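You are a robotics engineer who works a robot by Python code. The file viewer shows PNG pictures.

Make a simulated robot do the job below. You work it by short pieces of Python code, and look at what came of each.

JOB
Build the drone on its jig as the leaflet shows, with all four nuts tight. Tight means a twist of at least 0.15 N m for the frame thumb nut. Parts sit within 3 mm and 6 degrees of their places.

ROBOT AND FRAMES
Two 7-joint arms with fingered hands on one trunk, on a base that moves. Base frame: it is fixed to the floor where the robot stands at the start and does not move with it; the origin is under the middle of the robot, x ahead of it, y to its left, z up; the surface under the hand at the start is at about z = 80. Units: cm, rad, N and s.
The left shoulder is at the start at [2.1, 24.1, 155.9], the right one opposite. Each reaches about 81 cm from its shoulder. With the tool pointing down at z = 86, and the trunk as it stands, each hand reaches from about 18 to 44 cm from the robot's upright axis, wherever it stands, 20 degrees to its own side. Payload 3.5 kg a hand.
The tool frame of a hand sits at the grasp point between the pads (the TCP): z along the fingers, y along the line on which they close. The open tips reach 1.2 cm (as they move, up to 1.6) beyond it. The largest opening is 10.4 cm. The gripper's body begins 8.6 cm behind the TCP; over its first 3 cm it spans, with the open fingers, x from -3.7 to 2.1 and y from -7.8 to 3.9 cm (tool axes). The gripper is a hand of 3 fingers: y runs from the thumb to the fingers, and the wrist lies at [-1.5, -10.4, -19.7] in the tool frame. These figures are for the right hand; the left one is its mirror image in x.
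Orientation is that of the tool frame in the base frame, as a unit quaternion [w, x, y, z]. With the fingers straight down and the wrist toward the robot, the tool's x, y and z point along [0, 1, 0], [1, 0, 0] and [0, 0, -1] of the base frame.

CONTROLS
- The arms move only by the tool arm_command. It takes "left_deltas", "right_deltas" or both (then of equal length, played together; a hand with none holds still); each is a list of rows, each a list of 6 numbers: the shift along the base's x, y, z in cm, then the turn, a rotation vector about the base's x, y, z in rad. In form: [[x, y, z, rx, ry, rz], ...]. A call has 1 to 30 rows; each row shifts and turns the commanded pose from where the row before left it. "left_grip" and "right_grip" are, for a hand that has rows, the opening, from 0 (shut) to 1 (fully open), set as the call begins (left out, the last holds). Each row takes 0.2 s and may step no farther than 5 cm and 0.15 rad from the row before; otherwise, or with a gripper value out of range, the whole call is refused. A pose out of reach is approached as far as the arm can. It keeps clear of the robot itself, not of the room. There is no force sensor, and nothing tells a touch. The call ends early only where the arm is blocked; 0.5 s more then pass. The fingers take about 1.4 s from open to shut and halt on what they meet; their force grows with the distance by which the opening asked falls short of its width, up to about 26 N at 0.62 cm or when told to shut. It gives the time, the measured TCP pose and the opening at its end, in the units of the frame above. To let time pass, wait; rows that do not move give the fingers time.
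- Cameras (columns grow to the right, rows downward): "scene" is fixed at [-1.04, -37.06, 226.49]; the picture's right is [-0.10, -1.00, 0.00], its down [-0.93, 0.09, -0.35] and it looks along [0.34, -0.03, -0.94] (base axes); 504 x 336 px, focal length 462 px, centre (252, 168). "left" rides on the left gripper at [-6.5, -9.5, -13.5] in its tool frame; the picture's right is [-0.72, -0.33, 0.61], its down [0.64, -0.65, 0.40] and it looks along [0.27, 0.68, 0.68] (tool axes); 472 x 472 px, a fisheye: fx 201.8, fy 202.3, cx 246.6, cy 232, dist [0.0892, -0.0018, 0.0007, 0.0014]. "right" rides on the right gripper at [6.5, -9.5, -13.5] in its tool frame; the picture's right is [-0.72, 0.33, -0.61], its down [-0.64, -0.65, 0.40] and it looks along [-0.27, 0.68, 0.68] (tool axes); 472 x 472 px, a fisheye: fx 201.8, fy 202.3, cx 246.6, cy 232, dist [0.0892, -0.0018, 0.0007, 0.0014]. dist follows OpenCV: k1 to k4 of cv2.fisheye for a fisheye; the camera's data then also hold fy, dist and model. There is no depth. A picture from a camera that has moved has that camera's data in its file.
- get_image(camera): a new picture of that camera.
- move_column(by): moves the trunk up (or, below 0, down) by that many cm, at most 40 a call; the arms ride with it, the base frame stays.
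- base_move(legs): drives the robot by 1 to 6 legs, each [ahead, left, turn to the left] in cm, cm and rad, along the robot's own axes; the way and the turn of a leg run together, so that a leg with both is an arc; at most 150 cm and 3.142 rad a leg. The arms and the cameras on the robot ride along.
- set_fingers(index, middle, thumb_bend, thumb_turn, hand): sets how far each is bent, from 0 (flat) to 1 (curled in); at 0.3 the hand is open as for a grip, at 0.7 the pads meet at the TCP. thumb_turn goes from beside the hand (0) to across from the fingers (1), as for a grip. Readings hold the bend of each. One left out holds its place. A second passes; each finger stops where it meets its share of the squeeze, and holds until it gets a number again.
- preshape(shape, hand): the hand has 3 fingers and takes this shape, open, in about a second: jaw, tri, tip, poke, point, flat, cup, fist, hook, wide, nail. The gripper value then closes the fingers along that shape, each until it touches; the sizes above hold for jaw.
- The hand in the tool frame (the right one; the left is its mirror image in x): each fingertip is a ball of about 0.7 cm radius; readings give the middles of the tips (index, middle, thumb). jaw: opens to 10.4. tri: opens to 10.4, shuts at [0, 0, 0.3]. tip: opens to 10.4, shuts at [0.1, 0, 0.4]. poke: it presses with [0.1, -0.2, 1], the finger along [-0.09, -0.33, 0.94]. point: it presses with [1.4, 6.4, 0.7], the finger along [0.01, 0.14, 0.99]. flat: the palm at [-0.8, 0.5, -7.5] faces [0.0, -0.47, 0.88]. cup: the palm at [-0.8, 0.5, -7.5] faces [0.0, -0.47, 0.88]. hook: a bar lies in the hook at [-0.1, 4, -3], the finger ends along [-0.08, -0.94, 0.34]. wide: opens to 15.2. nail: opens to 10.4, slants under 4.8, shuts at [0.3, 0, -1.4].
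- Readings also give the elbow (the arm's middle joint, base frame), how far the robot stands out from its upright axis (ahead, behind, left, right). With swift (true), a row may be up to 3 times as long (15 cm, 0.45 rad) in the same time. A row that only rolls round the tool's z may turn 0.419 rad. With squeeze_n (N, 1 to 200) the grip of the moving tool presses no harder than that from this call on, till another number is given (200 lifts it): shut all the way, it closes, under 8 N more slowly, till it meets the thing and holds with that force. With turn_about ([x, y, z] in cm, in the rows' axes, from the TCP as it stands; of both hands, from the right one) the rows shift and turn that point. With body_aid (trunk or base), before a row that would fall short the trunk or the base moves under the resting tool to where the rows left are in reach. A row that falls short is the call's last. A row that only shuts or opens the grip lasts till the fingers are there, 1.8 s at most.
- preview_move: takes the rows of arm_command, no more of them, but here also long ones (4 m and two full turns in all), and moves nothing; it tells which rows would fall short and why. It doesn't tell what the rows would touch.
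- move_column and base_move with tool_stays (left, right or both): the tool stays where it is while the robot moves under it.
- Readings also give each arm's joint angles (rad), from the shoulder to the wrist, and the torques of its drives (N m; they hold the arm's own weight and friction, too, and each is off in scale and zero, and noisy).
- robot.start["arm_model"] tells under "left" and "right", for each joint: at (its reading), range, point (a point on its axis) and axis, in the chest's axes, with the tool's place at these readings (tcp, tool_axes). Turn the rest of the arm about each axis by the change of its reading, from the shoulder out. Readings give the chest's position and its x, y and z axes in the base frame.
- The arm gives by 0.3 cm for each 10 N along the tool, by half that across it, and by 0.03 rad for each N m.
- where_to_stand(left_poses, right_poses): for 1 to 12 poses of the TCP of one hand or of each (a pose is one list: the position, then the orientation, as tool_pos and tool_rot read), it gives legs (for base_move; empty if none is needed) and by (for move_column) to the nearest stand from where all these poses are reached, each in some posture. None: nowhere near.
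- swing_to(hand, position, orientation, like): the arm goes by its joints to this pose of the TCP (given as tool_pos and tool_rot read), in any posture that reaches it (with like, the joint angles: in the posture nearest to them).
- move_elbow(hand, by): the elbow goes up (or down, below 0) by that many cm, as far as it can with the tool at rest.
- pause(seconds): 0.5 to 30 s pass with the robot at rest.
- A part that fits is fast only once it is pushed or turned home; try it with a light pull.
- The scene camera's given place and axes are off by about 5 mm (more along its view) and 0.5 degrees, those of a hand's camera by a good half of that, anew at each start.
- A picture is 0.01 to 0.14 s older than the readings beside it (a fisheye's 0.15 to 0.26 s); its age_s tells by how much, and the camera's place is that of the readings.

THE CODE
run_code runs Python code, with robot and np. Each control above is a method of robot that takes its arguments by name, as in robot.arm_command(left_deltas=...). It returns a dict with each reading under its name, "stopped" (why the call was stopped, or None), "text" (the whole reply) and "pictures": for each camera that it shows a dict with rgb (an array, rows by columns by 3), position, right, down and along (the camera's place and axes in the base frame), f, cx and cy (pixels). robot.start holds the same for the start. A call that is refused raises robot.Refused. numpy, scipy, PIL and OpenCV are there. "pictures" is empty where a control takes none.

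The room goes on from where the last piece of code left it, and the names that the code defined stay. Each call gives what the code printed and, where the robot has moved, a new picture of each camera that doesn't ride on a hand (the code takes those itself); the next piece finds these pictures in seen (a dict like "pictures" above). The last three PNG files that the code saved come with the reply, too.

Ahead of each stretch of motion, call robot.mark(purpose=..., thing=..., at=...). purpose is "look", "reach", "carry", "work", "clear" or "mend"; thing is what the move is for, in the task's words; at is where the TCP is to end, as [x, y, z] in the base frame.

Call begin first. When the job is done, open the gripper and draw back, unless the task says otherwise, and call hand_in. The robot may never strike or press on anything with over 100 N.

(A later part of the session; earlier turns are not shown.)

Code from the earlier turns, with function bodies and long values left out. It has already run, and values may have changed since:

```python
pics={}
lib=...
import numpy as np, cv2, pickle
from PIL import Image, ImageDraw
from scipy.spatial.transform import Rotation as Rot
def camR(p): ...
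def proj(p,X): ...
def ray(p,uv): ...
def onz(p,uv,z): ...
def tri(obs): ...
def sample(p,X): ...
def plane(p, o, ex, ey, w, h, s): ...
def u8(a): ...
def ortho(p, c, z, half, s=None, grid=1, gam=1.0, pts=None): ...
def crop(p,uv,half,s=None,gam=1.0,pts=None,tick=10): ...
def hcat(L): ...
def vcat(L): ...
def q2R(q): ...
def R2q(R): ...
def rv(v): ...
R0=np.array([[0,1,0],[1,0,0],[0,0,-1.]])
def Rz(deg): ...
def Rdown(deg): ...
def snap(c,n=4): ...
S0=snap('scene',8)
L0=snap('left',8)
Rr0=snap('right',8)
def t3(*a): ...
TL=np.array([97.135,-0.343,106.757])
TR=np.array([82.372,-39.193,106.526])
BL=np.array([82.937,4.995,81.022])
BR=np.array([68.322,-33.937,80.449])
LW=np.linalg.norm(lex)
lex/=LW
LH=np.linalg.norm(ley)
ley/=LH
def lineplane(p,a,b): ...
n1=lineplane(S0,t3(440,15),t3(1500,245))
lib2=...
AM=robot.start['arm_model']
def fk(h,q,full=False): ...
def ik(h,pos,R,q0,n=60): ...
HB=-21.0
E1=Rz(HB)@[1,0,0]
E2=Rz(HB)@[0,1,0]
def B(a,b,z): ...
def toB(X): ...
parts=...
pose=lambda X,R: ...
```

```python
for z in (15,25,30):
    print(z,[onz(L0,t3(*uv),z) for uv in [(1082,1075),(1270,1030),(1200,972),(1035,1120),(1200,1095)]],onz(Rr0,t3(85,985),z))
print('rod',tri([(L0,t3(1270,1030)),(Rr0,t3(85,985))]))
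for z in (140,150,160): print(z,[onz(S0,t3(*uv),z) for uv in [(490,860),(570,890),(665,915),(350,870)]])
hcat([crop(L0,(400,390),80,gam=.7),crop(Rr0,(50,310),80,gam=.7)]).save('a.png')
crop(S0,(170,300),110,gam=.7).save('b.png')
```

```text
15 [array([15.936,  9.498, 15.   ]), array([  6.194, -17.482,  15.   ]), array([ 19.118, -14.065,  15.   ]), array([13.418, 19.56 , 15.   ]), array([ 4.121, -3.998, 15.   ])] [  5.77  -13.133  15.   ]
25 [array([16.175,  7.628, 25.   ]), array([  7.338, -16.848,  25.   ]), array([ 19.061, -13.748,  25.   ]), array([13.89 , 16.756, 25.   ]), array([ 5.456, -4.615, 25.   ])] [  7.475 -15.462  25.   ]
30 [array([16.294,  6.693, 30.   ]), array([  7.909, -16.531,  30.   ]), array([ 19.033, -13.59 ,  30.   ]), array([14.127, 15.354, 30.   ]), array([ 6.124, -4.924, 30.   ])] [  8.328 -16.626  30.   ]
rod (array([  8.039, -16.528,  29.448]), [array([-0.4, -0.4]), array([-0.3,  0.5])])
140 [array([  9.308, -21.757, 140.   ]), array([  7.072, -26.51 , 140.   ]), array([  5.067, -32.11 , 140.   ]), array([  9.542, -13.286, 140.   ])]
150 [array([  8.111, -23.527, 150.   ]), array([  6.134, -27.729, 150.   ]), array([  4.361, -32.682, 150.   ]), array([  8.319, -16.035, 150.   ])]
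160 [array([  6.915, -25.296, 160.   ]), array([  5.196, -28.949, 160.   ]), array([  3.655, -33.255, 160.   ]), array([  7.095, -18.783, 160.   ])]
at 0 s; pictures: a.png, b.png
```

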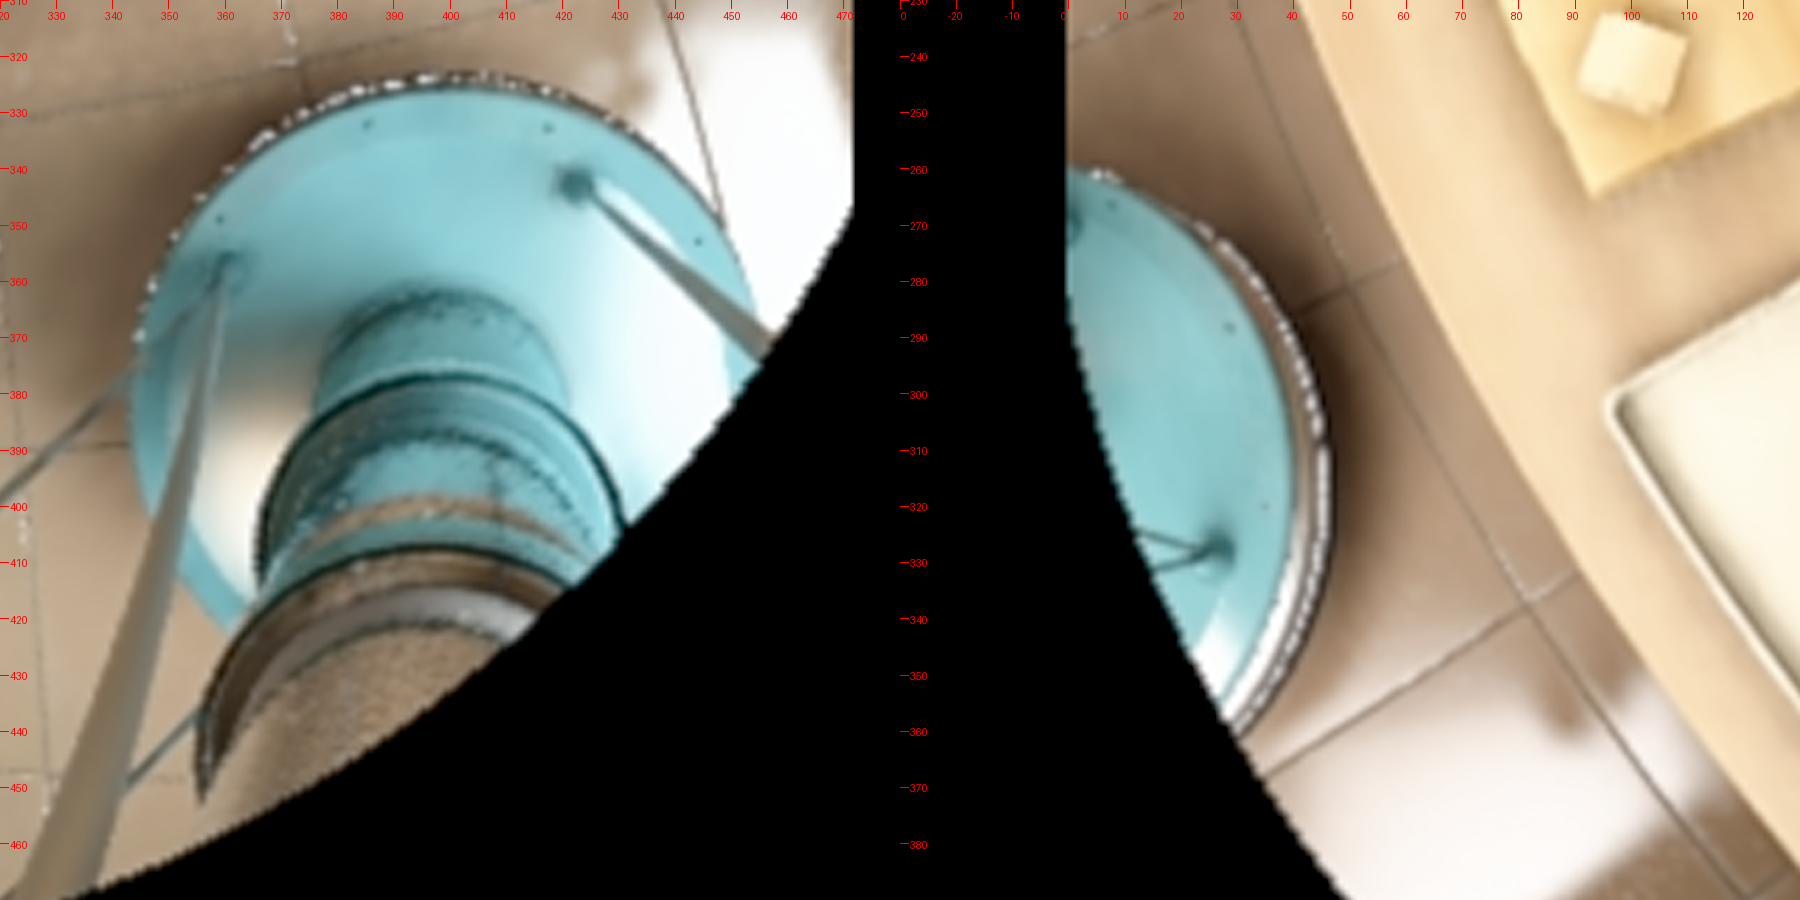

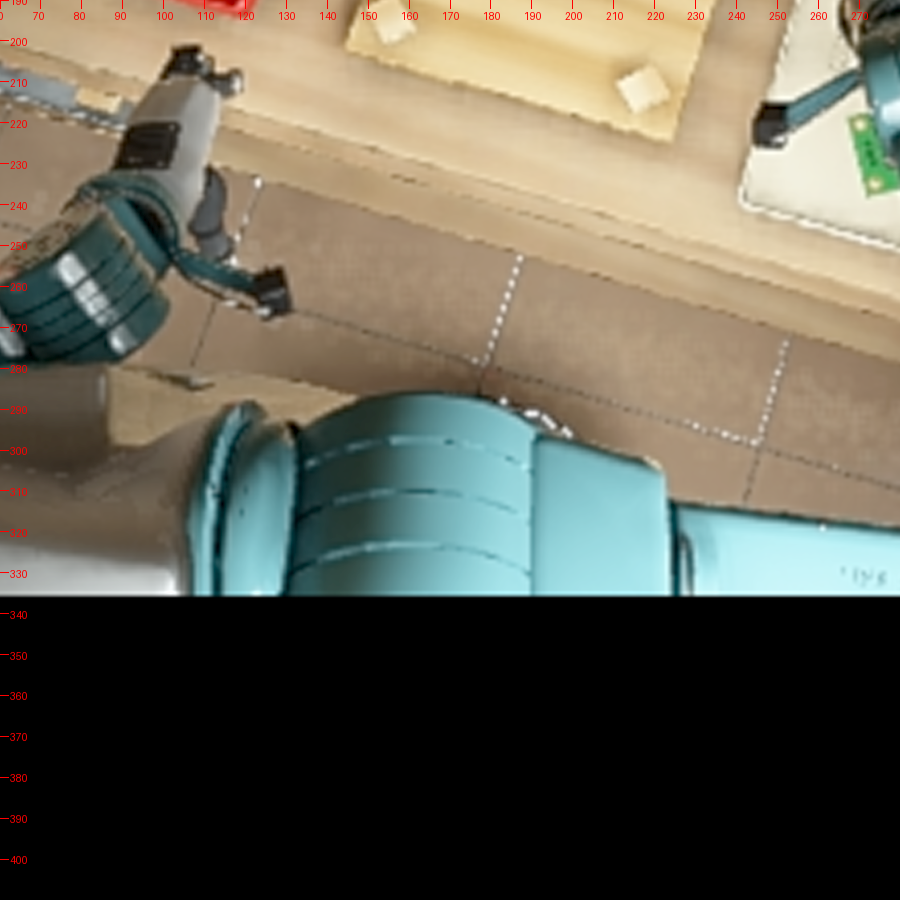

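```python
n1=lineplane(L0,(423,343),(457,374))
for uv in [(12,325),(11,331)]:
    n2=lineplane(Rr0,(27,327.5),uv); d=np.cross(n1,n2); d/=d[2]; print(d,np.array([8.04,-16.5,29.4])+d*50,np.array([8.04,-16.5,29.4])+d*80)
for uv in [(361,358),(352,410),(342,440),(329,468),(343,381),(300,415),(228,469),(340,452),(356,435)]:
    print(uv,ray(L0,uv),[onz(L0,uv,z)[:2] for z in (60,80,100,110)])
vcat([crop(L0,(300,400),100,gam=.7)]).save('a.png')
```

```text
[0.006 0.039 1.   ] [  8.334 -14.567  79.4  ] [  8.511 -13.407 109.4  ]
[-0.134  0.007  1.   ] [  1.363 -16.158  79.4  ] [ -2.643 -15.953 109.4  ]
(361, 358) [-0.025  0.181 -0.983] [array([16.919,  0.926]), array([17.426, -2.764]), array([17.933, -6.454]), array([18.187, -8.299])]
(352, 410) [-0.192  0.307 -0.932] [array([ 5.582, 10.008]), array([9.703, 3.422]), array([13.824, -3.163]), array([15.885, -6.455])]
(342, 440) [-0.276  0.38  -0.883] [array([-1.13 , 16.378]), array([5.131, 7.762]), array([11.391, -0.854]), array([14.522, -5.162])]
(329, 468) [-0.346  0.449 -0.824] [array([-7.852, 23.522]), array([ 0.552, 12.629]), array([8.955, 1.736]), array([13.157, -3.711])]
(343, 381) [-0.072  0.29  -0.954] [array([13.804,  8.443]), array([15.304,  2.357]), array([16.804, -3.73 ]), array([17.554, -6.773])]
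(300, 415) [-0.12   0.49  -0.863] [array([ 9.795, 24.995]), array([12.573, 13.632]), array([15.351,  2.269]), array([16.74 , -3.412])]
(228, 469) [-0.217  0.739 -0.638] [array([-2.862, 62.024]), array([ 3.951, 38.857]), array([10.764, 15.691]), array([14.17 ,  4.107])]
(340, 452) [-0.312  0.4   -0.862] [array([-4.207, 18.437]), array([3.034, 9.165]), array([10.276, -0.107]), array([13.897, -4.744])]
(356, 435) [-0.283  0.328 -0.901] [array([-1.177, 12.187]), array([5.099, 4.907]), array([11.374, -2.373]), array([14.512, -6.013])]
at 0 s; pictures: a.png
```

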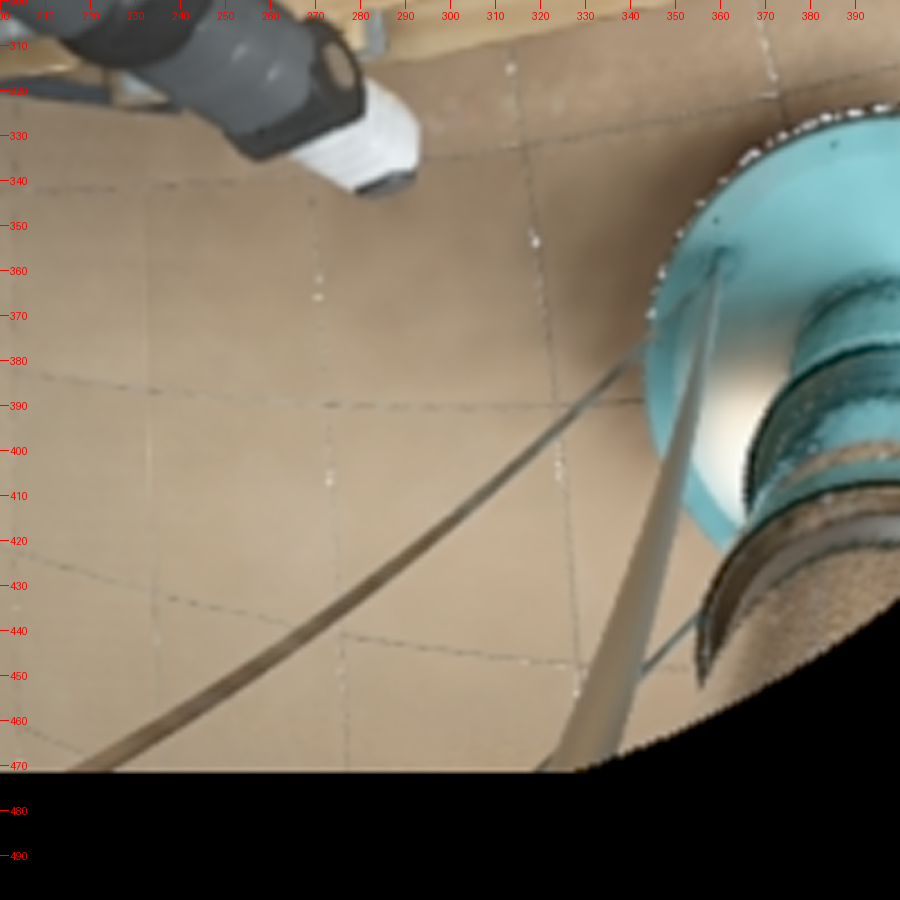

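```python
LOG=[]   # all pictures with the readings
state=dict(robot.start)
def upd(r,quiet=False):
    global state
    for k,v in r.items():
        if k not in('pictures','text'): state[k]=v
    if r.get('stopped'): print('STOPPED',r['stopped'])
    return r
def show(h=None):
    for hh in ([h] if h else ['left','right']):
        X=np.array(state[hh+'_tool_pos']);R=q2R(state[hh+'_tool_rot'])
        print(hh,'B',toB(X),'rot/down',np.degrees(Rot.from_matrix(Rz(-HB)@R@Rdown(HB).T@Rz(HB)).as_rotvec()).round(1),'w',state[hh+'_width'],'elbow',toB(state[hh+'_elbow']).round(1),'q',state[hh+'_joint angles'])
    print('t',state['time_s'],'chest',toB(state['chest position']).round(1),state['robot x, y, heading'])
d=B(16,-15.5,0)-np.array([0.24,0,0]); d=rv([0,0,-0.07])@d
robot.mark(purpose='reach',thing='bottom plate',at=[float(x) for x in B(67,-36,111.5)])
r=upd(robot.base_move(legs=[[float(d[0]),float(d[1]),0.14]]));print(r['text']);show()
```

```text
STOPPED stopped in leg 1: the robot was blocked (the scanner: something stands in the base's way); the commanded pose is now the measured one
time_s: 6.1
left_tool_pos: [36.66, -19.55, 109.22]
left_tool_rot: [0.0, 0.659, 0.752, 0.0]
left_width: 10.36
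left_shape: jaw
left_bend: [0.3, 0.3, 0.3, 0.97]
left_fingertips: [[-0.65, 5.77, 0.36], [1.15, 5.91, 0.44], [0.01, -5.88, 0.25]]
left_joint angles: [0.15, 0.061, -1.192, 1.778, -0.436, -1.531, 1.169]
left_joint torques: [4.01, -4.74, 1.02, 4.95, -0.47, 0.28, 0.08]
left_elbow: [12.7, 5.01, 126.31]
right_tool_pos: [47.8, -59.48, 111.58]
right_tool_rot: [0.001, 0.659, 0.752, -0.001]
right_width: 10.37
right_shape: jaw
right_bend: [0.3, 0.3, 0.3, 0.97]
right_fingertips: [[0.6, 5.78, 0.25], [-1.06, 5.9, 0.34], [0.02, -5.92, 0.25]]
right_joint angles: [-0.457, 0.897, 0.14, 1.838, 0.766, -0.749, 0.178]
right_joint torques: [3.5, 9.95, 7.39, 2.22, -0.01, 0.66, 0.02]
right_elbow: [11.29, -67.18, 138.02]
trunk travel left (down, up): [-65.4, 10.1]
robot x, y, heading: [8.36, -19.46, 0.132]
stands out: [41.6, 24.0, 30.5, 54.8]
chest position: [8.31, -19.05, 155.93]
chest axes: [[0.9914, 0.1305, -0.0022], [-0.1305, 0.9914, 0.0], [0.0021, 0.0003, 1.0]]
stopped in leg 1: the robot was blocked (the scanner: something stands in the base's way); the commanded pose is now the measured one
left B [ 41.231  -5.114 109.22 ] rot/down [ 0.   0.  28.5] w 10.36 elbow [ 10.1   9.2 126.3] q [0.15, 0.061, -1.192, 1.778, -0.436, -1.531, 1.169]
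right B [ 65.941 -38.399 111.58 ] rot/down [-0.2 -0.  28.5] w 10.37 elbow [ 34.6 -58.7 138. ] q [-0.457, 0.897, 0.14, 1.838, 0.766, -0.749, 0.178]
t 6.1 chest [ 14.6 -14.8 155.9] [8.36, -19.46, 0.132]
at 6 s; pictures: scene
```

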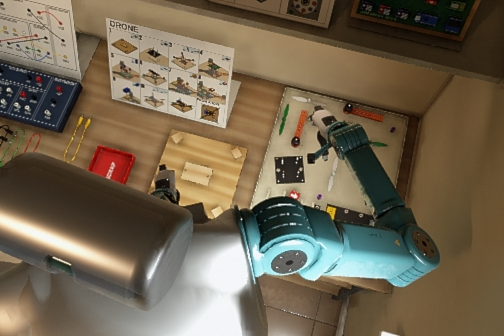

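```python
def look(c,n=5,tag=''):
    p=snap(c,n); p['cam']=c; p['tag']=tag
    if c!='scene':
        p['tp']=np.array(state[c+'_tool_pos']);p['tq']=list(state[c+'_tool_rot']);p['tips']=np.array(state[c+'_fingertips'])
    LOG.append(p); p['i']=len(LOG)-1; return p
for p,c in ((S0,'scene'),(L0,'left'),(Rr0,'right')):
    p['cam']=c
    if c!='scene': p['tp']=np.array(robot.start[c+'_tool_pos']);p['tq']=robot.start[c+'_tool_rot'];p['tips']=np.array(robot.start[c+'_fingertips'])
    LOG.append(p);p['i']=len(LOG)-1
def full(p,s=2.5,gam=1.0,pts=None): return crop(p,(236,236),236,s=s,gam=gam,pts=pts,tick=20)
L1=look('left');R1=look('right')
r=upd(robot.move_column(by=-28,tool_stays='both'));print(r['text']);show()
full(L1).save('a.png');full(R1).save('b.png')
```

```text
time_s: 6.6
left_tool_pos: [36.66, -19.56, 109.22]
left_tool_rot: [0.0, 0.659, 0.752, 0.0]
left_width: 10.36
left_shape: jaw
left_bend: [0.3, 0.3, 0.3, 0.97]
left_fingertips: [[-0.65, 5.77, 0.36], [1.15, 5.91, 0.44], [0.01, -5.88, 0.25]]
left_joint angles: [0.15, 0.061, -1.192, 1.778, -0.436, -1.531, 1.169]
left_joint torques: [4.04, -4.86, 1.0, 4.86, -0.46, 0.28, 0.07]
left_elbow: [12.7, 5.01, 126.31]
left hand out of reach, approached as far as the arm can: row 1
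right_tool_pos: [47.8, -59.48, 111.58]
right_tool_rot: [0.001, 0.659, 0.752, -0.001]
right_width: 10.37
right_shape: jaw
right_bend: [0.3, 0.3, 0.3, 0.97]
right_fingertips: [[0.6, 5.78, 0.25], [-1.06, 5.9, 0.34], [0.02, -5.92, 0.25]]
right_joint angles: [-0.457, 0.897, 0.14, 1.838, 0.766, -0.749, 0.178]
right_joint torques: [3.63, 9.79, 7.22, 2.2, -0.02, 0.69, 0.02]
right_elbow: [11.29, -67.18, 138.02]
trunk travel left (down, up): [-65.1, 10.3]
robot x, y, heading: [8.36, -19.46, 0.132]
stands out: [41.6, 24.0, 30.5, 54.8]
chest position: [8.31, -19.05, 155.93]
chest axes: [[0.9914, 0.1305, -0.0022], [-0.1305, 0.9914, 0.0], [0.0021, 0.0003, 1.0]]
left B [ 41.235  -5.123 109.22 ] rot/down [ 0.   0.  28.5] w 10.36 elbow [ 10.1   9.2 126.3] q [0.15, 0.061, -1.192, 1.778, -0.436, -1.531, 1.169]
right B [ 65.941 -38.399 111.58 ] rot/down [-0.2 -0.  28.5] w 10.37 elbow [ 34.6 -58.7 138. ] q [-0.457, 0.897, 0.14, 1.838, 0.766, -0.749, 0.178]
t 6.6 chest [ 14.6 -14.8 155.9] [8.36, -19.46, 0.132]
at 7 s; pictures: scene, a.png, b.png
```

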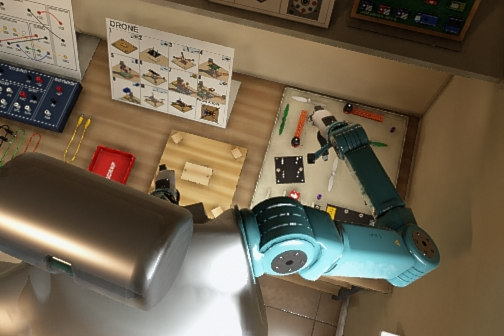

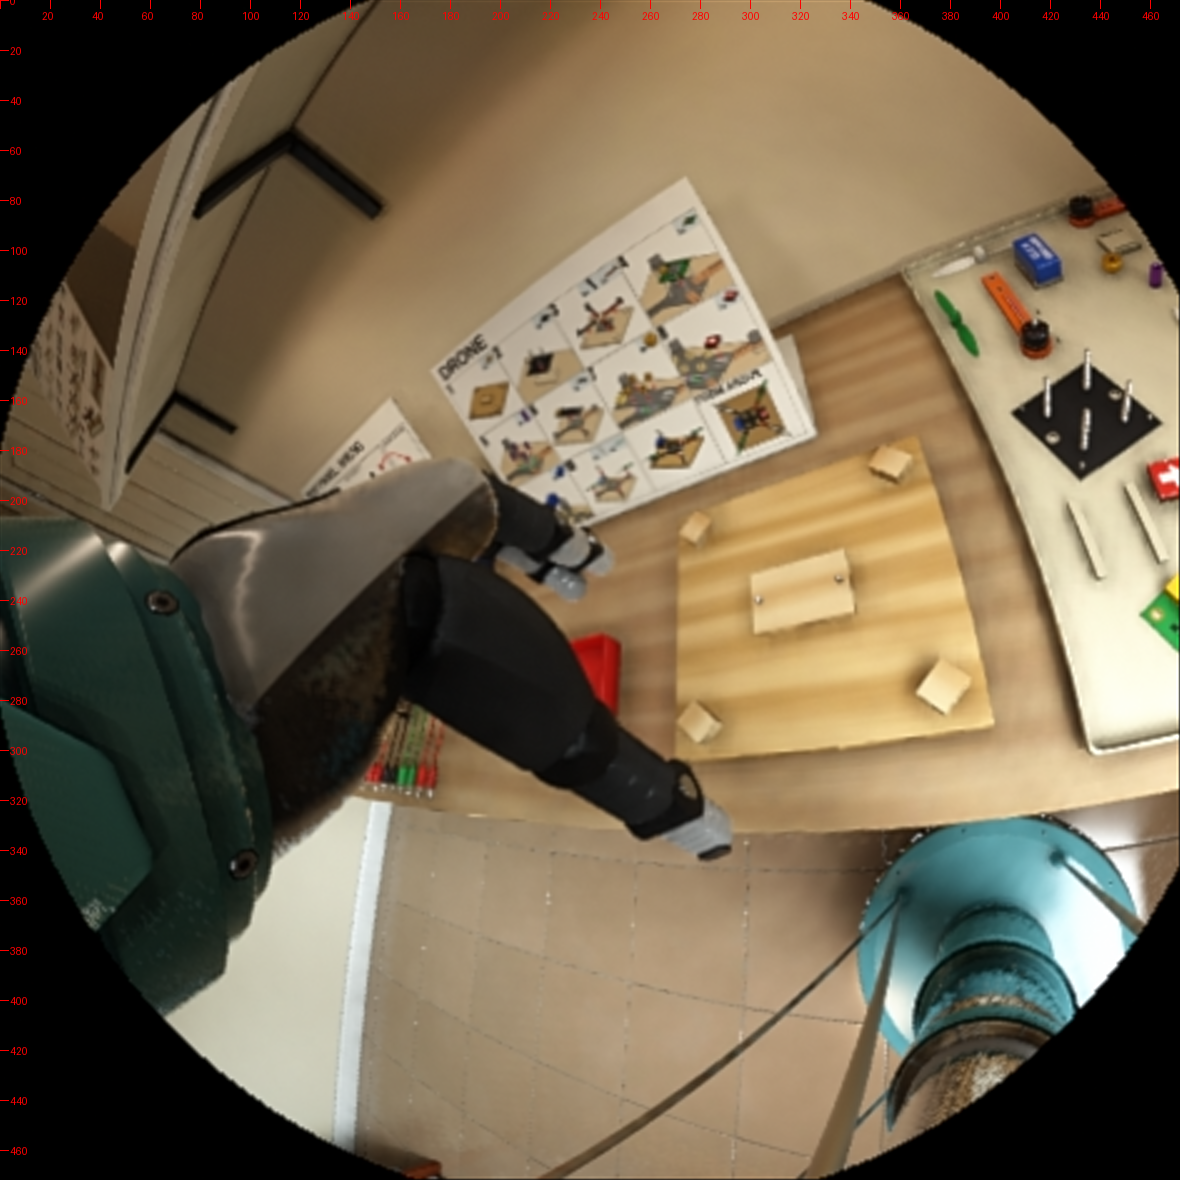

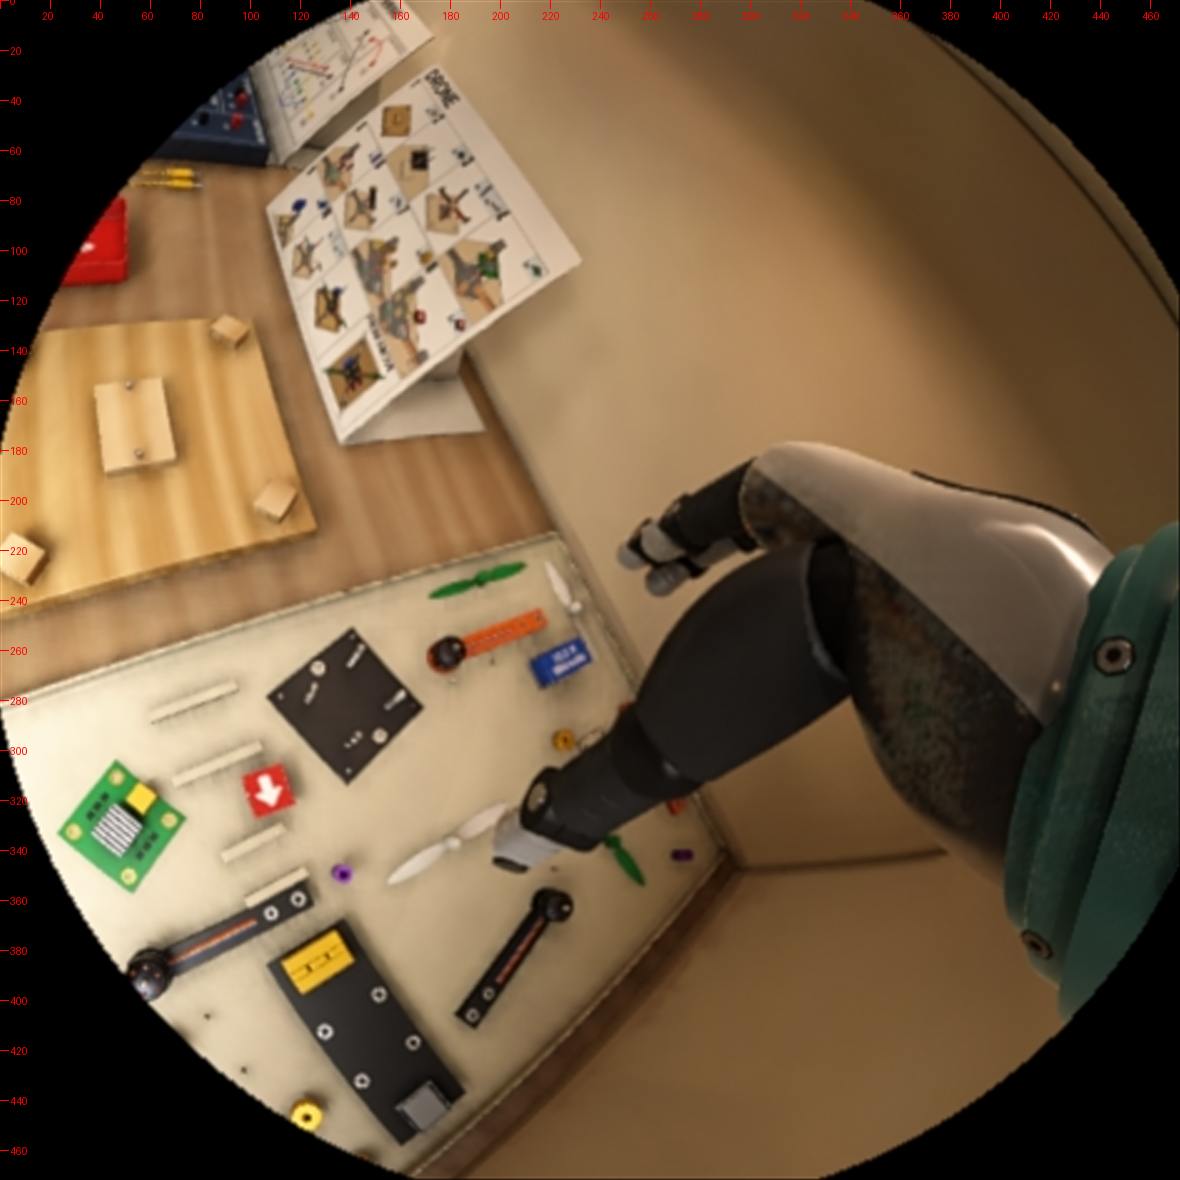

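```python
def camfrom(h,X,R):
    ref=L0 if h=='left' else Rr0
    Rt=q2R(ref['tq']);Rc=Rt.T@camR(ref);tc=Rt.T@(ref['position']-ref['tp'])
    p={k:ref[k] for k in('f','fy','cx','cy','dist','model')}
    M=R@Rc;p.update(position=np.asarray(X)+R@tc,right=M[:,0],down=M[:,1],along=M[:,2]);return p
maskL=np.zeros((472,472),np.uint8)
cv2.fillPoly(maskL,[np.array([(0,205),(70,215),(130,193),(188,180),(248,218),(238,245),(250,285),(296,325),(293,347),(250,338),(165,282),(110,345),(65,410),(0,470)])],1)
yy,xx=np.mgrid[:472,:472];maskL[np.hypot(xx-246,yy-232)>243]=1
Ln=np.cross(ley,lex)
G=np.array([TL+lex*u+ley*v for u in np.linspace(1,40.5,9) for v in np.linspace(3.5,29.5,6)])
def chest(z=None):
    c=np.array(state['chest position'],float)
    if z is not None:c[2]=z
    return c,np.array(state['chest axes']).T
def ikw(h,X,R,z=None,q0=None):
    c,C=chest(z);q,e=ik(h,C.T@(np.asarray(X)-c),C.T@R,q0 if q0 is not None else state[h+'_joint angles'])
    return q,e,c+C@fk(h,q,True)[2][3]
handpts=np.array([[0,7,1],[0,-7,1],[2.8,7,-6],[-2.8,7,-6],[0,-7,-8],[-6.5,-9.5,-11],[0,4,-12],[0,0,-20],[1.5,-10.4,-19.7]])
best=[];rng=np.random.default_rng(0)
c,C=chest(126);sh=c+C@[2,24.05,0]
for it in range(60000):
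    cam=B(rng.uniform(55,72),rng.uniform(5,22),rng.uniform(98,112))
    R=Rdown(HB+rng.uniform(-10,80));R=rv([rng.normal(0,.3),rng.normal(0,.3),0])@R
    X=cam-R@[-6.5,-9.5,-13.5];H=X+handpts@R.T
    if H[:,2].min()<89 or ((H-TL)@Ln).min()<5 or np.linalg.norm(H[-1]-sh)>56: continue
    p=camfrom('left',X,R);uv=proj(p,G).round().astype(int)
    ok=(uv>=0).all(1)&(uv<472).all(1);ok[ok]=maskL[uv[ok,1],uv[ok,0]]==0
    D=np.linalg.norm(G-cam,axis=1);res=np.sqrt(np.abs((cam-G)@Ln)/D)/D*202
    best.append(((ok*res).mean()+8*ok.mean(),ok.mean(),X,R,cam))
best.sort(key=lambda b:-b[0])
for b in best[:10]:
    print(round(b[0],2),round(b[1],2),toB(b[2]),toB(b[4]),np.degrees(Rot.from_matrix(Rz(-HB)@b[3]@Rdown(HB).T@Rz(HB)).as_rotvec()).round(),ikw('left',b[2],b[3],126)[1])
```

```text
13.29 0.98 [62.176 11.196 92.507] [ 56.358  12.158 109.24 ] [-47.   4.  44.] 0.000994530410093941
13.27 0.98 [63.667 13.632 92.508] [ 55.708  15.484 108.255] [-59.  -4.  54.] 0.000629825545763897
13.22 0.94 [68.756  6.155 93.996] [ 64.128   5.023 111.085] [-48.  -2.  69.] 0.006046590366705926
13.19 0.93 [70.292  6.033 94.007] [ 64.223   7.936 110.568] [-57.   2.  58.] 0.003909554392149649
13.15 0.98 [59.205 16.691 92.992] [ 56.176  18.019 110.422] [-37.  18.  25.] 0.0009340868469273561
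13.14 0.94 [64.913  9.813 92.004] [ 60.745   6.922 109.005] [-38.  -0.  58.] 0.00254504188990123
13.08 0.93 [66.584 11.46  93.348] [ 64.148   8.532 110.675] [-36.   3.  63.] 0.003161505343625989
13.05 0.96 [62.086 11.136 92.507] [ 56.916   7.677 109.122] [-35.  -2.  51.] 0.00147706166063423
13.04 0.91 [70.096  9.701 92.363] [ 65.007   5.225 108.759] [-43. -14.  75.] 0.004585982889670126
13.02 0.94 [67.019 13.495 95.026] [ 59.895  12.624 111.25 ] [-56. -10.  69.] 0.0021846926626693415
at 7 s; pictures: none, as the robot has not moved
```

```python
sol=[]
for u0,u1 in ((1,21),(21,40.5)):
    G=np.array([TL+lex*u+ley*v for u in np.linspace(u0,u1,5) for v in np.linspace(3.5,29.5,6)])
    def score(x):
        cam=B(*x[:3]);R=rv(B(x[4],x[5],0))@Rdown(HB+x[3])
        X=cam-R@[-6.5,-9.5,-13.5];H=X+handpts@R.T
        if H[:,2].min()<88.5 or ((H-TL)@Ln).min()<4.5 or np.linalg.norm(H[-1]-sh)>56: return -9,0,X,R
        p=camfrom('left',X,R);uv=proj(p,G).round().astype(int)
        ok=(uv>=0).all(1)&(uv<472).all(1);ok[ok]=maskL[uv[ok,1],uv[ok,0]]==0
        D=np.linalg.norm(G-cam,axis=1);res=np.sqrt(np.abs((cam-G)@Ln)/D)/D*202
        return (ok*res).mean()+8*ok.mean()-0.5*np.hypot(x[4],x[5]),ok.mean(),X,R
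    x=np.array([56,20 if u0<5 else 5,108,40,-.5,0]);s=score(x)
    for it in range(12000):
        y=x+rng.normal(0,1,6)*[2,2,2,8,.1,.1]*rng.choice([.3,1,2]);t=score(y)
        if t[0]>s[0]-0.05*rng.random()*(it<9000):x,s=y,t
    print(x,s[:2],toB(s[2]),ikw('left',s[2],s[3],126));sol.append(s[2:])
```

```text
[ 63.748  15.549 101.47   42.519   0.219  -0.491] (np.float64(15.32383912606669), np.float64(1.0)) [71.778 29.174 93.431] (array([ 0.9  ,  0.013, -0.747,  0.773, -0.411, -0.693,  1.302]), np.float64(0.0013335466229063247), array([ 32.064,   6.761, 108.831]))
[ 65.362  -1.299 103.673  37.812   0.099  -0.458] (np.float64(15.691704822172278), np.float64(1.0)) [74.233 10.814 94.221] (array([ 0.902, -0.252, -0.872,  0.774, -0.401, -0.898,  1.35 ]), np.float64(0.004057871079531924), array([ 31.813,  -1.418, 109.622]))
at 7 s; pictures: none, as the robot has not moved
```

```python
lib3=r'''
from scipy.spatial.transform import Slerp
def cur(h): return np.array(state[h+'_tool_pos'],float),q2R(state[h+'_tool_rot'])
def dense(h,wps,blend=3.0,start=None):
    X0,R0_=start if start is not None else cur(h)
    P=[X0];Rs=[R0_]
    for w in wps:
        P.append(np.array(w[0],float));Rs.append(w[1] if w[1] is not None else Rs[-1])
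    PP=[];RR=[]
    for i in range(len(P)-1):
        rel=Rot.from_matrix(Rs[i+1]@Rs[i].T).as_rotvec()
        L=max(np.linalg.norm(P[i+1]-P[i]),np.linalg.norm(rel)*30,1e-3);n=max(2,int(L/0.1))
        for t in np.arange(n)/n: PP.append(P[i]+t*(P[i+1]-P[i]));RR.append(rv(rel*t)@Rs[i])
    PP.append(P[-1]);RR.append(Rs[-1]);PP=np.array(PP)
    k=int(blend/0.1)
    if len(wps)>1 and k>0:
        Q=PP.copy();N=len(PP)
        for i in range(N):
            m=min(k,i,N-1-i);Q[i]=PP[i-m:i+m+1].mean(0)
        PP=Q
    return PP,RR
def plan(h,wps,v=4.0,w=0.13,blend=3.0,n=None,start=None,ease=True):
    PP,RR=dense(h,wps,blend,start)
    dR=Rot.from_matrix(np.array([RR[i+1]@RR[i].T for i in range(len(RR)-1)])).magnitude()
    c=np.r_[0,np.cumsum(np.maximum(np.linalg.norm(np.diff(PP,axis=0),axis=1)/v,dR/w)+1e-9)]
    N=max(1,int(np.ceil(c[-1]-1e-6)))
    if ease and N>=3:N+=2
    if n:N=max(N,n)
    wt=np.ones(N)
    if ease and N>=5: wt[0]=.55;wt[-1]=.35;wt[-2]=.75
    s=np.cumsum(wt)/wt.sum()*c[-1]
    rows=[];Xp,Rp=PP[0],RR[0];poses=[]
    for si in s:
        f=np.interp(si,c,np.arange(len(c)));i=min(int(f),len(c)-2);t=f-i
        X=PP[i]*(1-t)+PP[i+1]*t;R=rv(Rot.from_matrix(RR[i+1]@RR[i].T).as_rotvec()*t)@RR[i]
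        rows.append([float(x) for x in np.r_[X-Xp,Rot.from_matrix(R@Rp.T).as_rotvec()]]);Xp,Rp=X,R
    return rows
def report(r):
    for l in r['text'].split('\n'):
        if any(w in l for w in('reach','stop','block','short','back')): print('!!',l)
def go(right=None,left=None,rg=None,lg=None,sq=None,preview=False,quiet=False,**kw):
    rows={}
    for h,w in(('right',right),('left',left)):
        if w is not None: rows[h]=plan(h,w,**kw)
    N=max(len(x) for x in rows.values())
    for h,w in(('right',right),('left',left)):
        if w is not None and len(rows[h])<N: rows[h]=plan(h,w,n=N,**kw)
    if preview:
        print(N,'rows',robot.preview_move(**{h+'_deltas':x[:30] for h,x in rows.items()})['text']);return
    for i in range(0,N,30):
        a={h+'_deltas':x[i:i+30] for h,x in rows.items()}
        if i==0:
            if rg is not None:a['right_grip']=float(rg)
            if lg is not None:a['left_grip']=float(lg)
            if sq is not None:a['squeeze_n']=sq
        r=upd(robot.arm_command(**a));report(r)
        if r['stopped'] or 'out of reach' in r['text']:break
    if not quiet:
        for h in rows: show(h)
    return r
def mark(purpose,thing,at): robot.mark(purpose=purpose,thing=thing,at=[round(float(x),2) for x in at])
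'''
open('lib3.py','w').write(lib3);exec(lib3)
Lw=[(B(44,17,108),Rdown(HB+35))]
Rw=[(np.array([46.5,-56,105]),Rdown(0))]
go(right=Rw,left=Lw,preview=True)
```

```text
8 rows every row is in reach
left fingertips at the last pose, as now bent (base frame): [[52.9, 0.9, 107.8], [52.6, 2.6, 107.7], [41.4, -1.3, 107.9]]
right fingertips at the last pose, as now bent (base frame): [[52.3, -55.4, 104.6], [52.4, -57.1, 104.5], [40.6, -56.0, 104.7]]
at 7 s; pictures: scene
```

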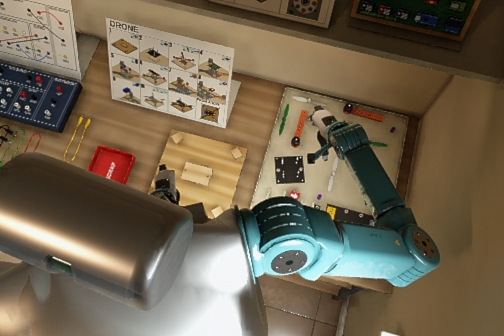

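```python
mark('look','leaflet',Lw[0][0])
go(right=Rw,left=Lw)
L2=look('left');R2=look('right')
r=upd(robot.move_column(by=-28,tool_stays='both'));report(r);show();print(state['chest axes'],state['stands out'])
R3=look('right')
full(R3).save('b.png')
```

```text
right B [ 63.593 -35.659 104.92 ] rot/down [ 0.1  0.1 21.2] w 10.37 elbow [ 31.1 -54.  132.4] q [-0.384, 0.642, 0.052, 1.766, 0.449, -0.747, 0.297]
t 8.7 chest [ 14.7 -14.8 155.7] [8.36, -19.46, 0.132]
left B [ 43.863  16.966 108.08 ] rot/down [-0.2  0.3 34.6] w 10.36 elbow [  7.8  21.5 129.1] q [0.276, 0.436, -0.866, 1.778, -0.054, -1.269, 1.047]
t 8.7 chest [ 14.7 -14.8 155.7] [8.36, -19.46, 0.132]
left B [ 44.107  16.974 107.95 ] rot/down [-0.1 -0.2 35. ] w 10.36 elbow [ 20.4  33.  115.6] q [1.103, 0.611, -1.0, 2.36, 0.682, -2.007, 1.37]
right B [ 63.582 -35.631 104.81 ] rot/down [ 0.1  0.1 21.2] w 10.37 elbow [ 36.7 -59.6 113.8] q [-0.49, 0.967, 0.757, 2.44, 0.976, -1.445, 0.506]
t 13.8 chest [ 17.  -13.5 127.9] [8.35, -19.46, 0.132]
[[0.9886, 0.1301, -0.0763], [-0.1305, 0.9914, 0.0], [0.0756, 0.01, 0.9971]] [48.5, 24.0, 46.6, 57.3]
at 14 s; pictures: scene, b.png
```

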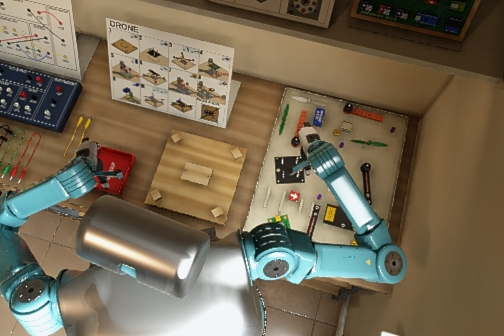

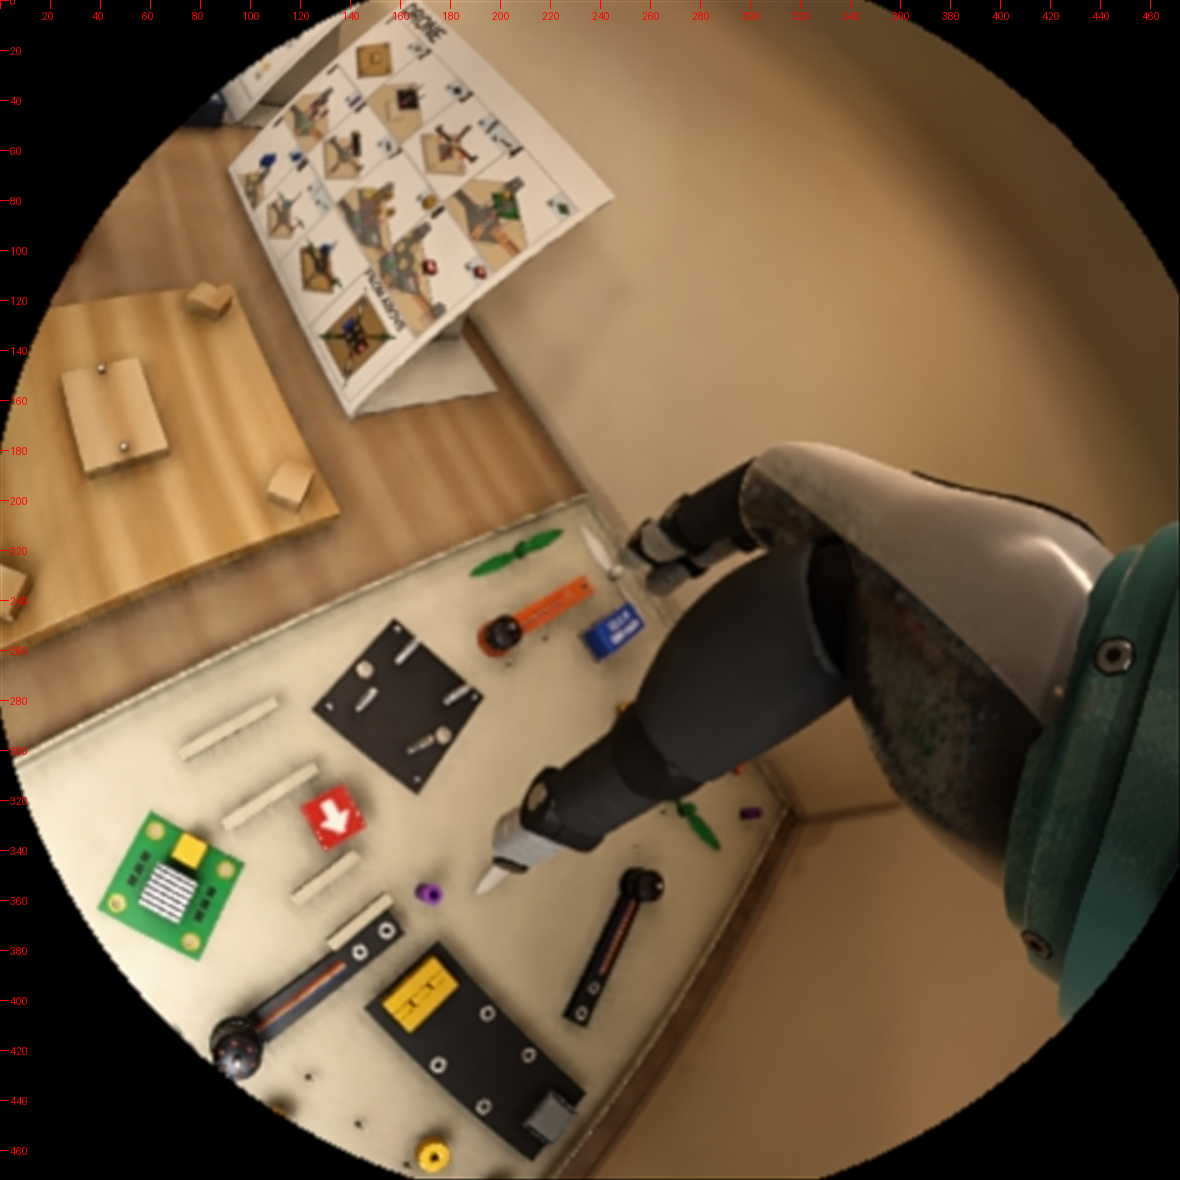

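```python
go(left=[sol[0]],preview=True)
mark('look','leaflet',sol[0][0])
go(left=[sol[0]])
L3=look('left',10)
full(L3).save('a.png')
Image.fromarray(u8(plane(L3,TL-lex*1,lex,ley,32,LH+1,45))).save('b.png')
```

```text
11 rows every row is in reach
left fingertips at the last pose, as now bent (base frame): [[82.4, 3.0, 96.1], [81.9, 4.7, 95.8], [72.8, -0.6, 90.5]]
left B [71.926 29.163 93.46 ] rot/down [  1.8 -31.   41.4] w 10.34 elbow [ 28.5  23.8 111.8] q [1.07, 0.197, -1.258, 0.969, -0.176, -0.859, 1.618]
t 16.4 chest [ 17.1 -13.4 127.6] [8.36, -19.46, 0.132]
at 16 s; pictures: scene, a.png, b.png
```

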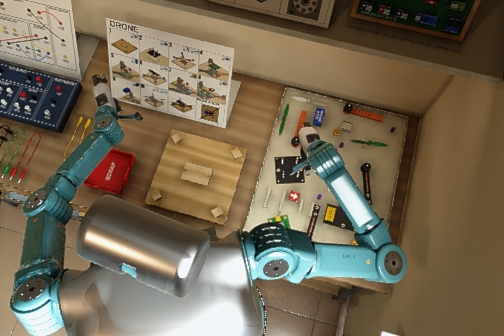

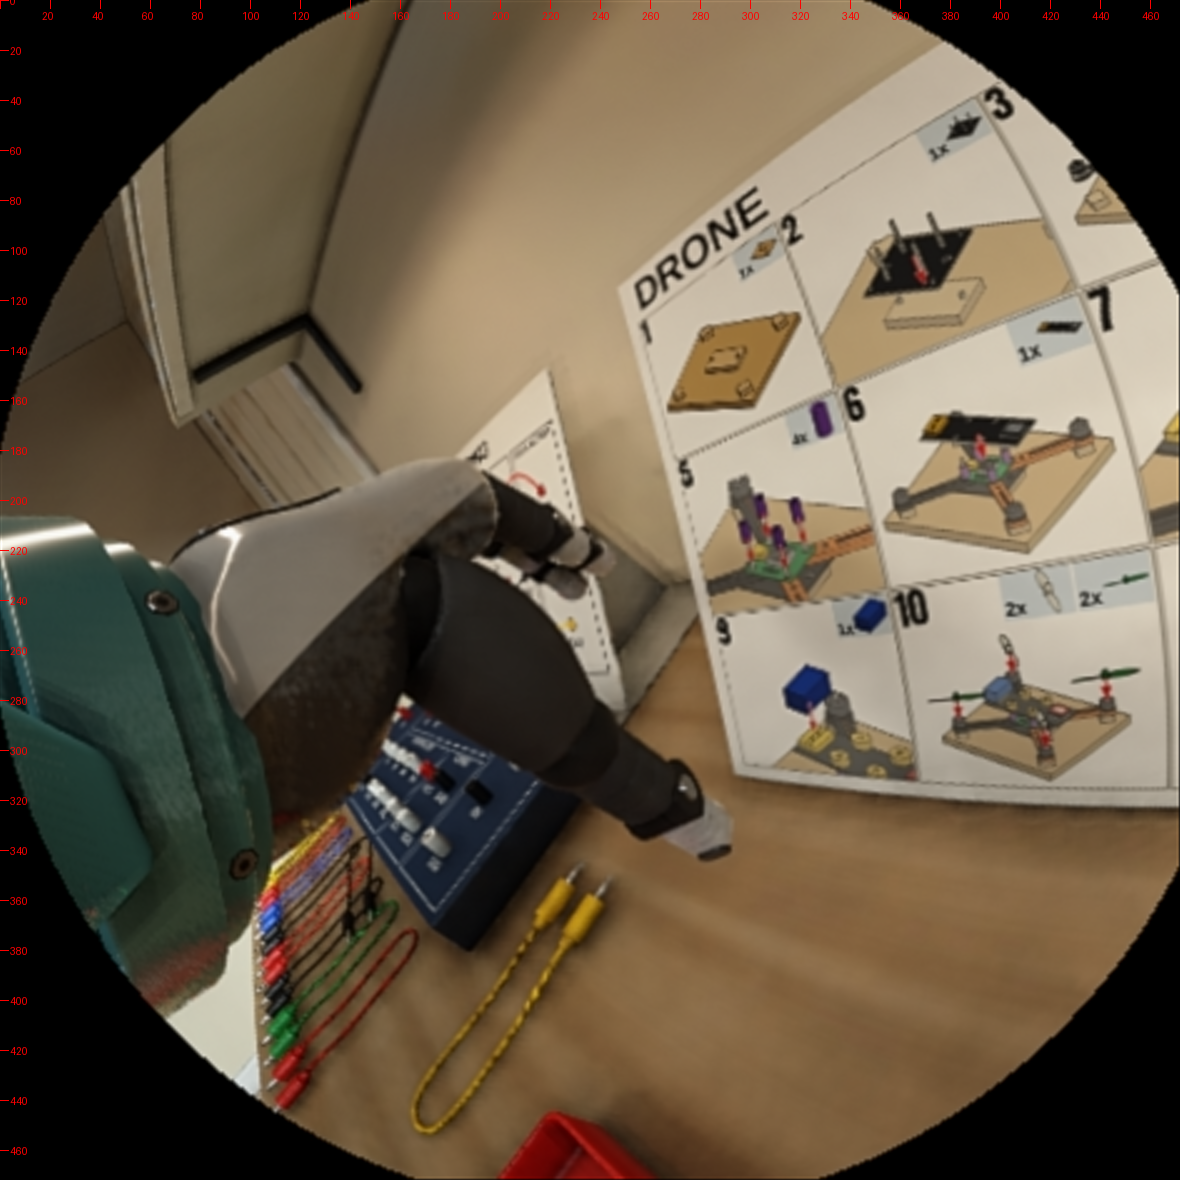

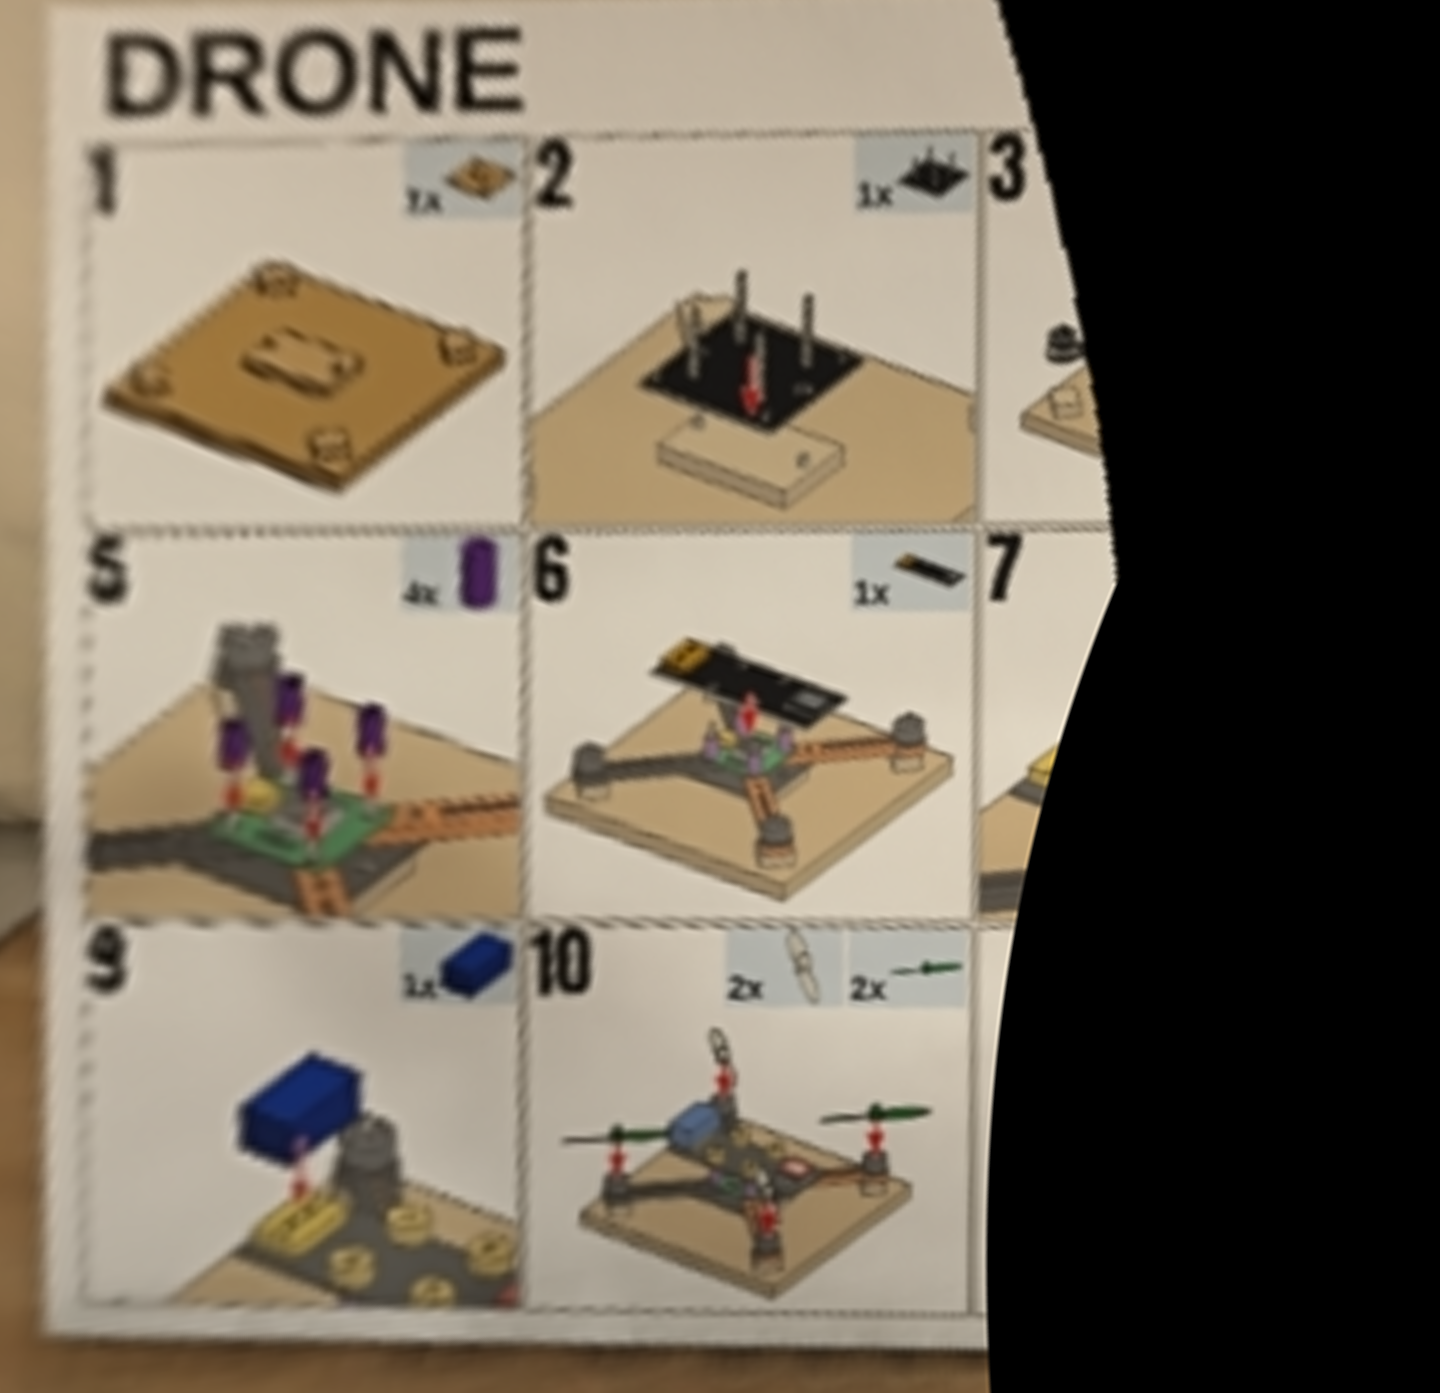

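```python
mark('look','leaflet',sol[1][0])
go(left=[sol[1]])
L4=look('left',10)
full(L4).save('a.png')
Image.fromarray(u8(plane(L4,TL+lex*16,lex,ley,27,LH+1,48))).save('b.png')
```

```text
left B [73.848 10.791 94.2  ] rot/down [ -3.3 -27.5  37.3] w 10.34 elbow [ 32.6  16.5 112.5] q [1.105, -0.08, -1.412, 0.981, -0.087, -1.066, 1.689]
t 18.3 chest [ 17.  -13.4 127.8] [8.36, -19.46, 0.132]
at 18 s; pictures: scene, a.png, b.png
```

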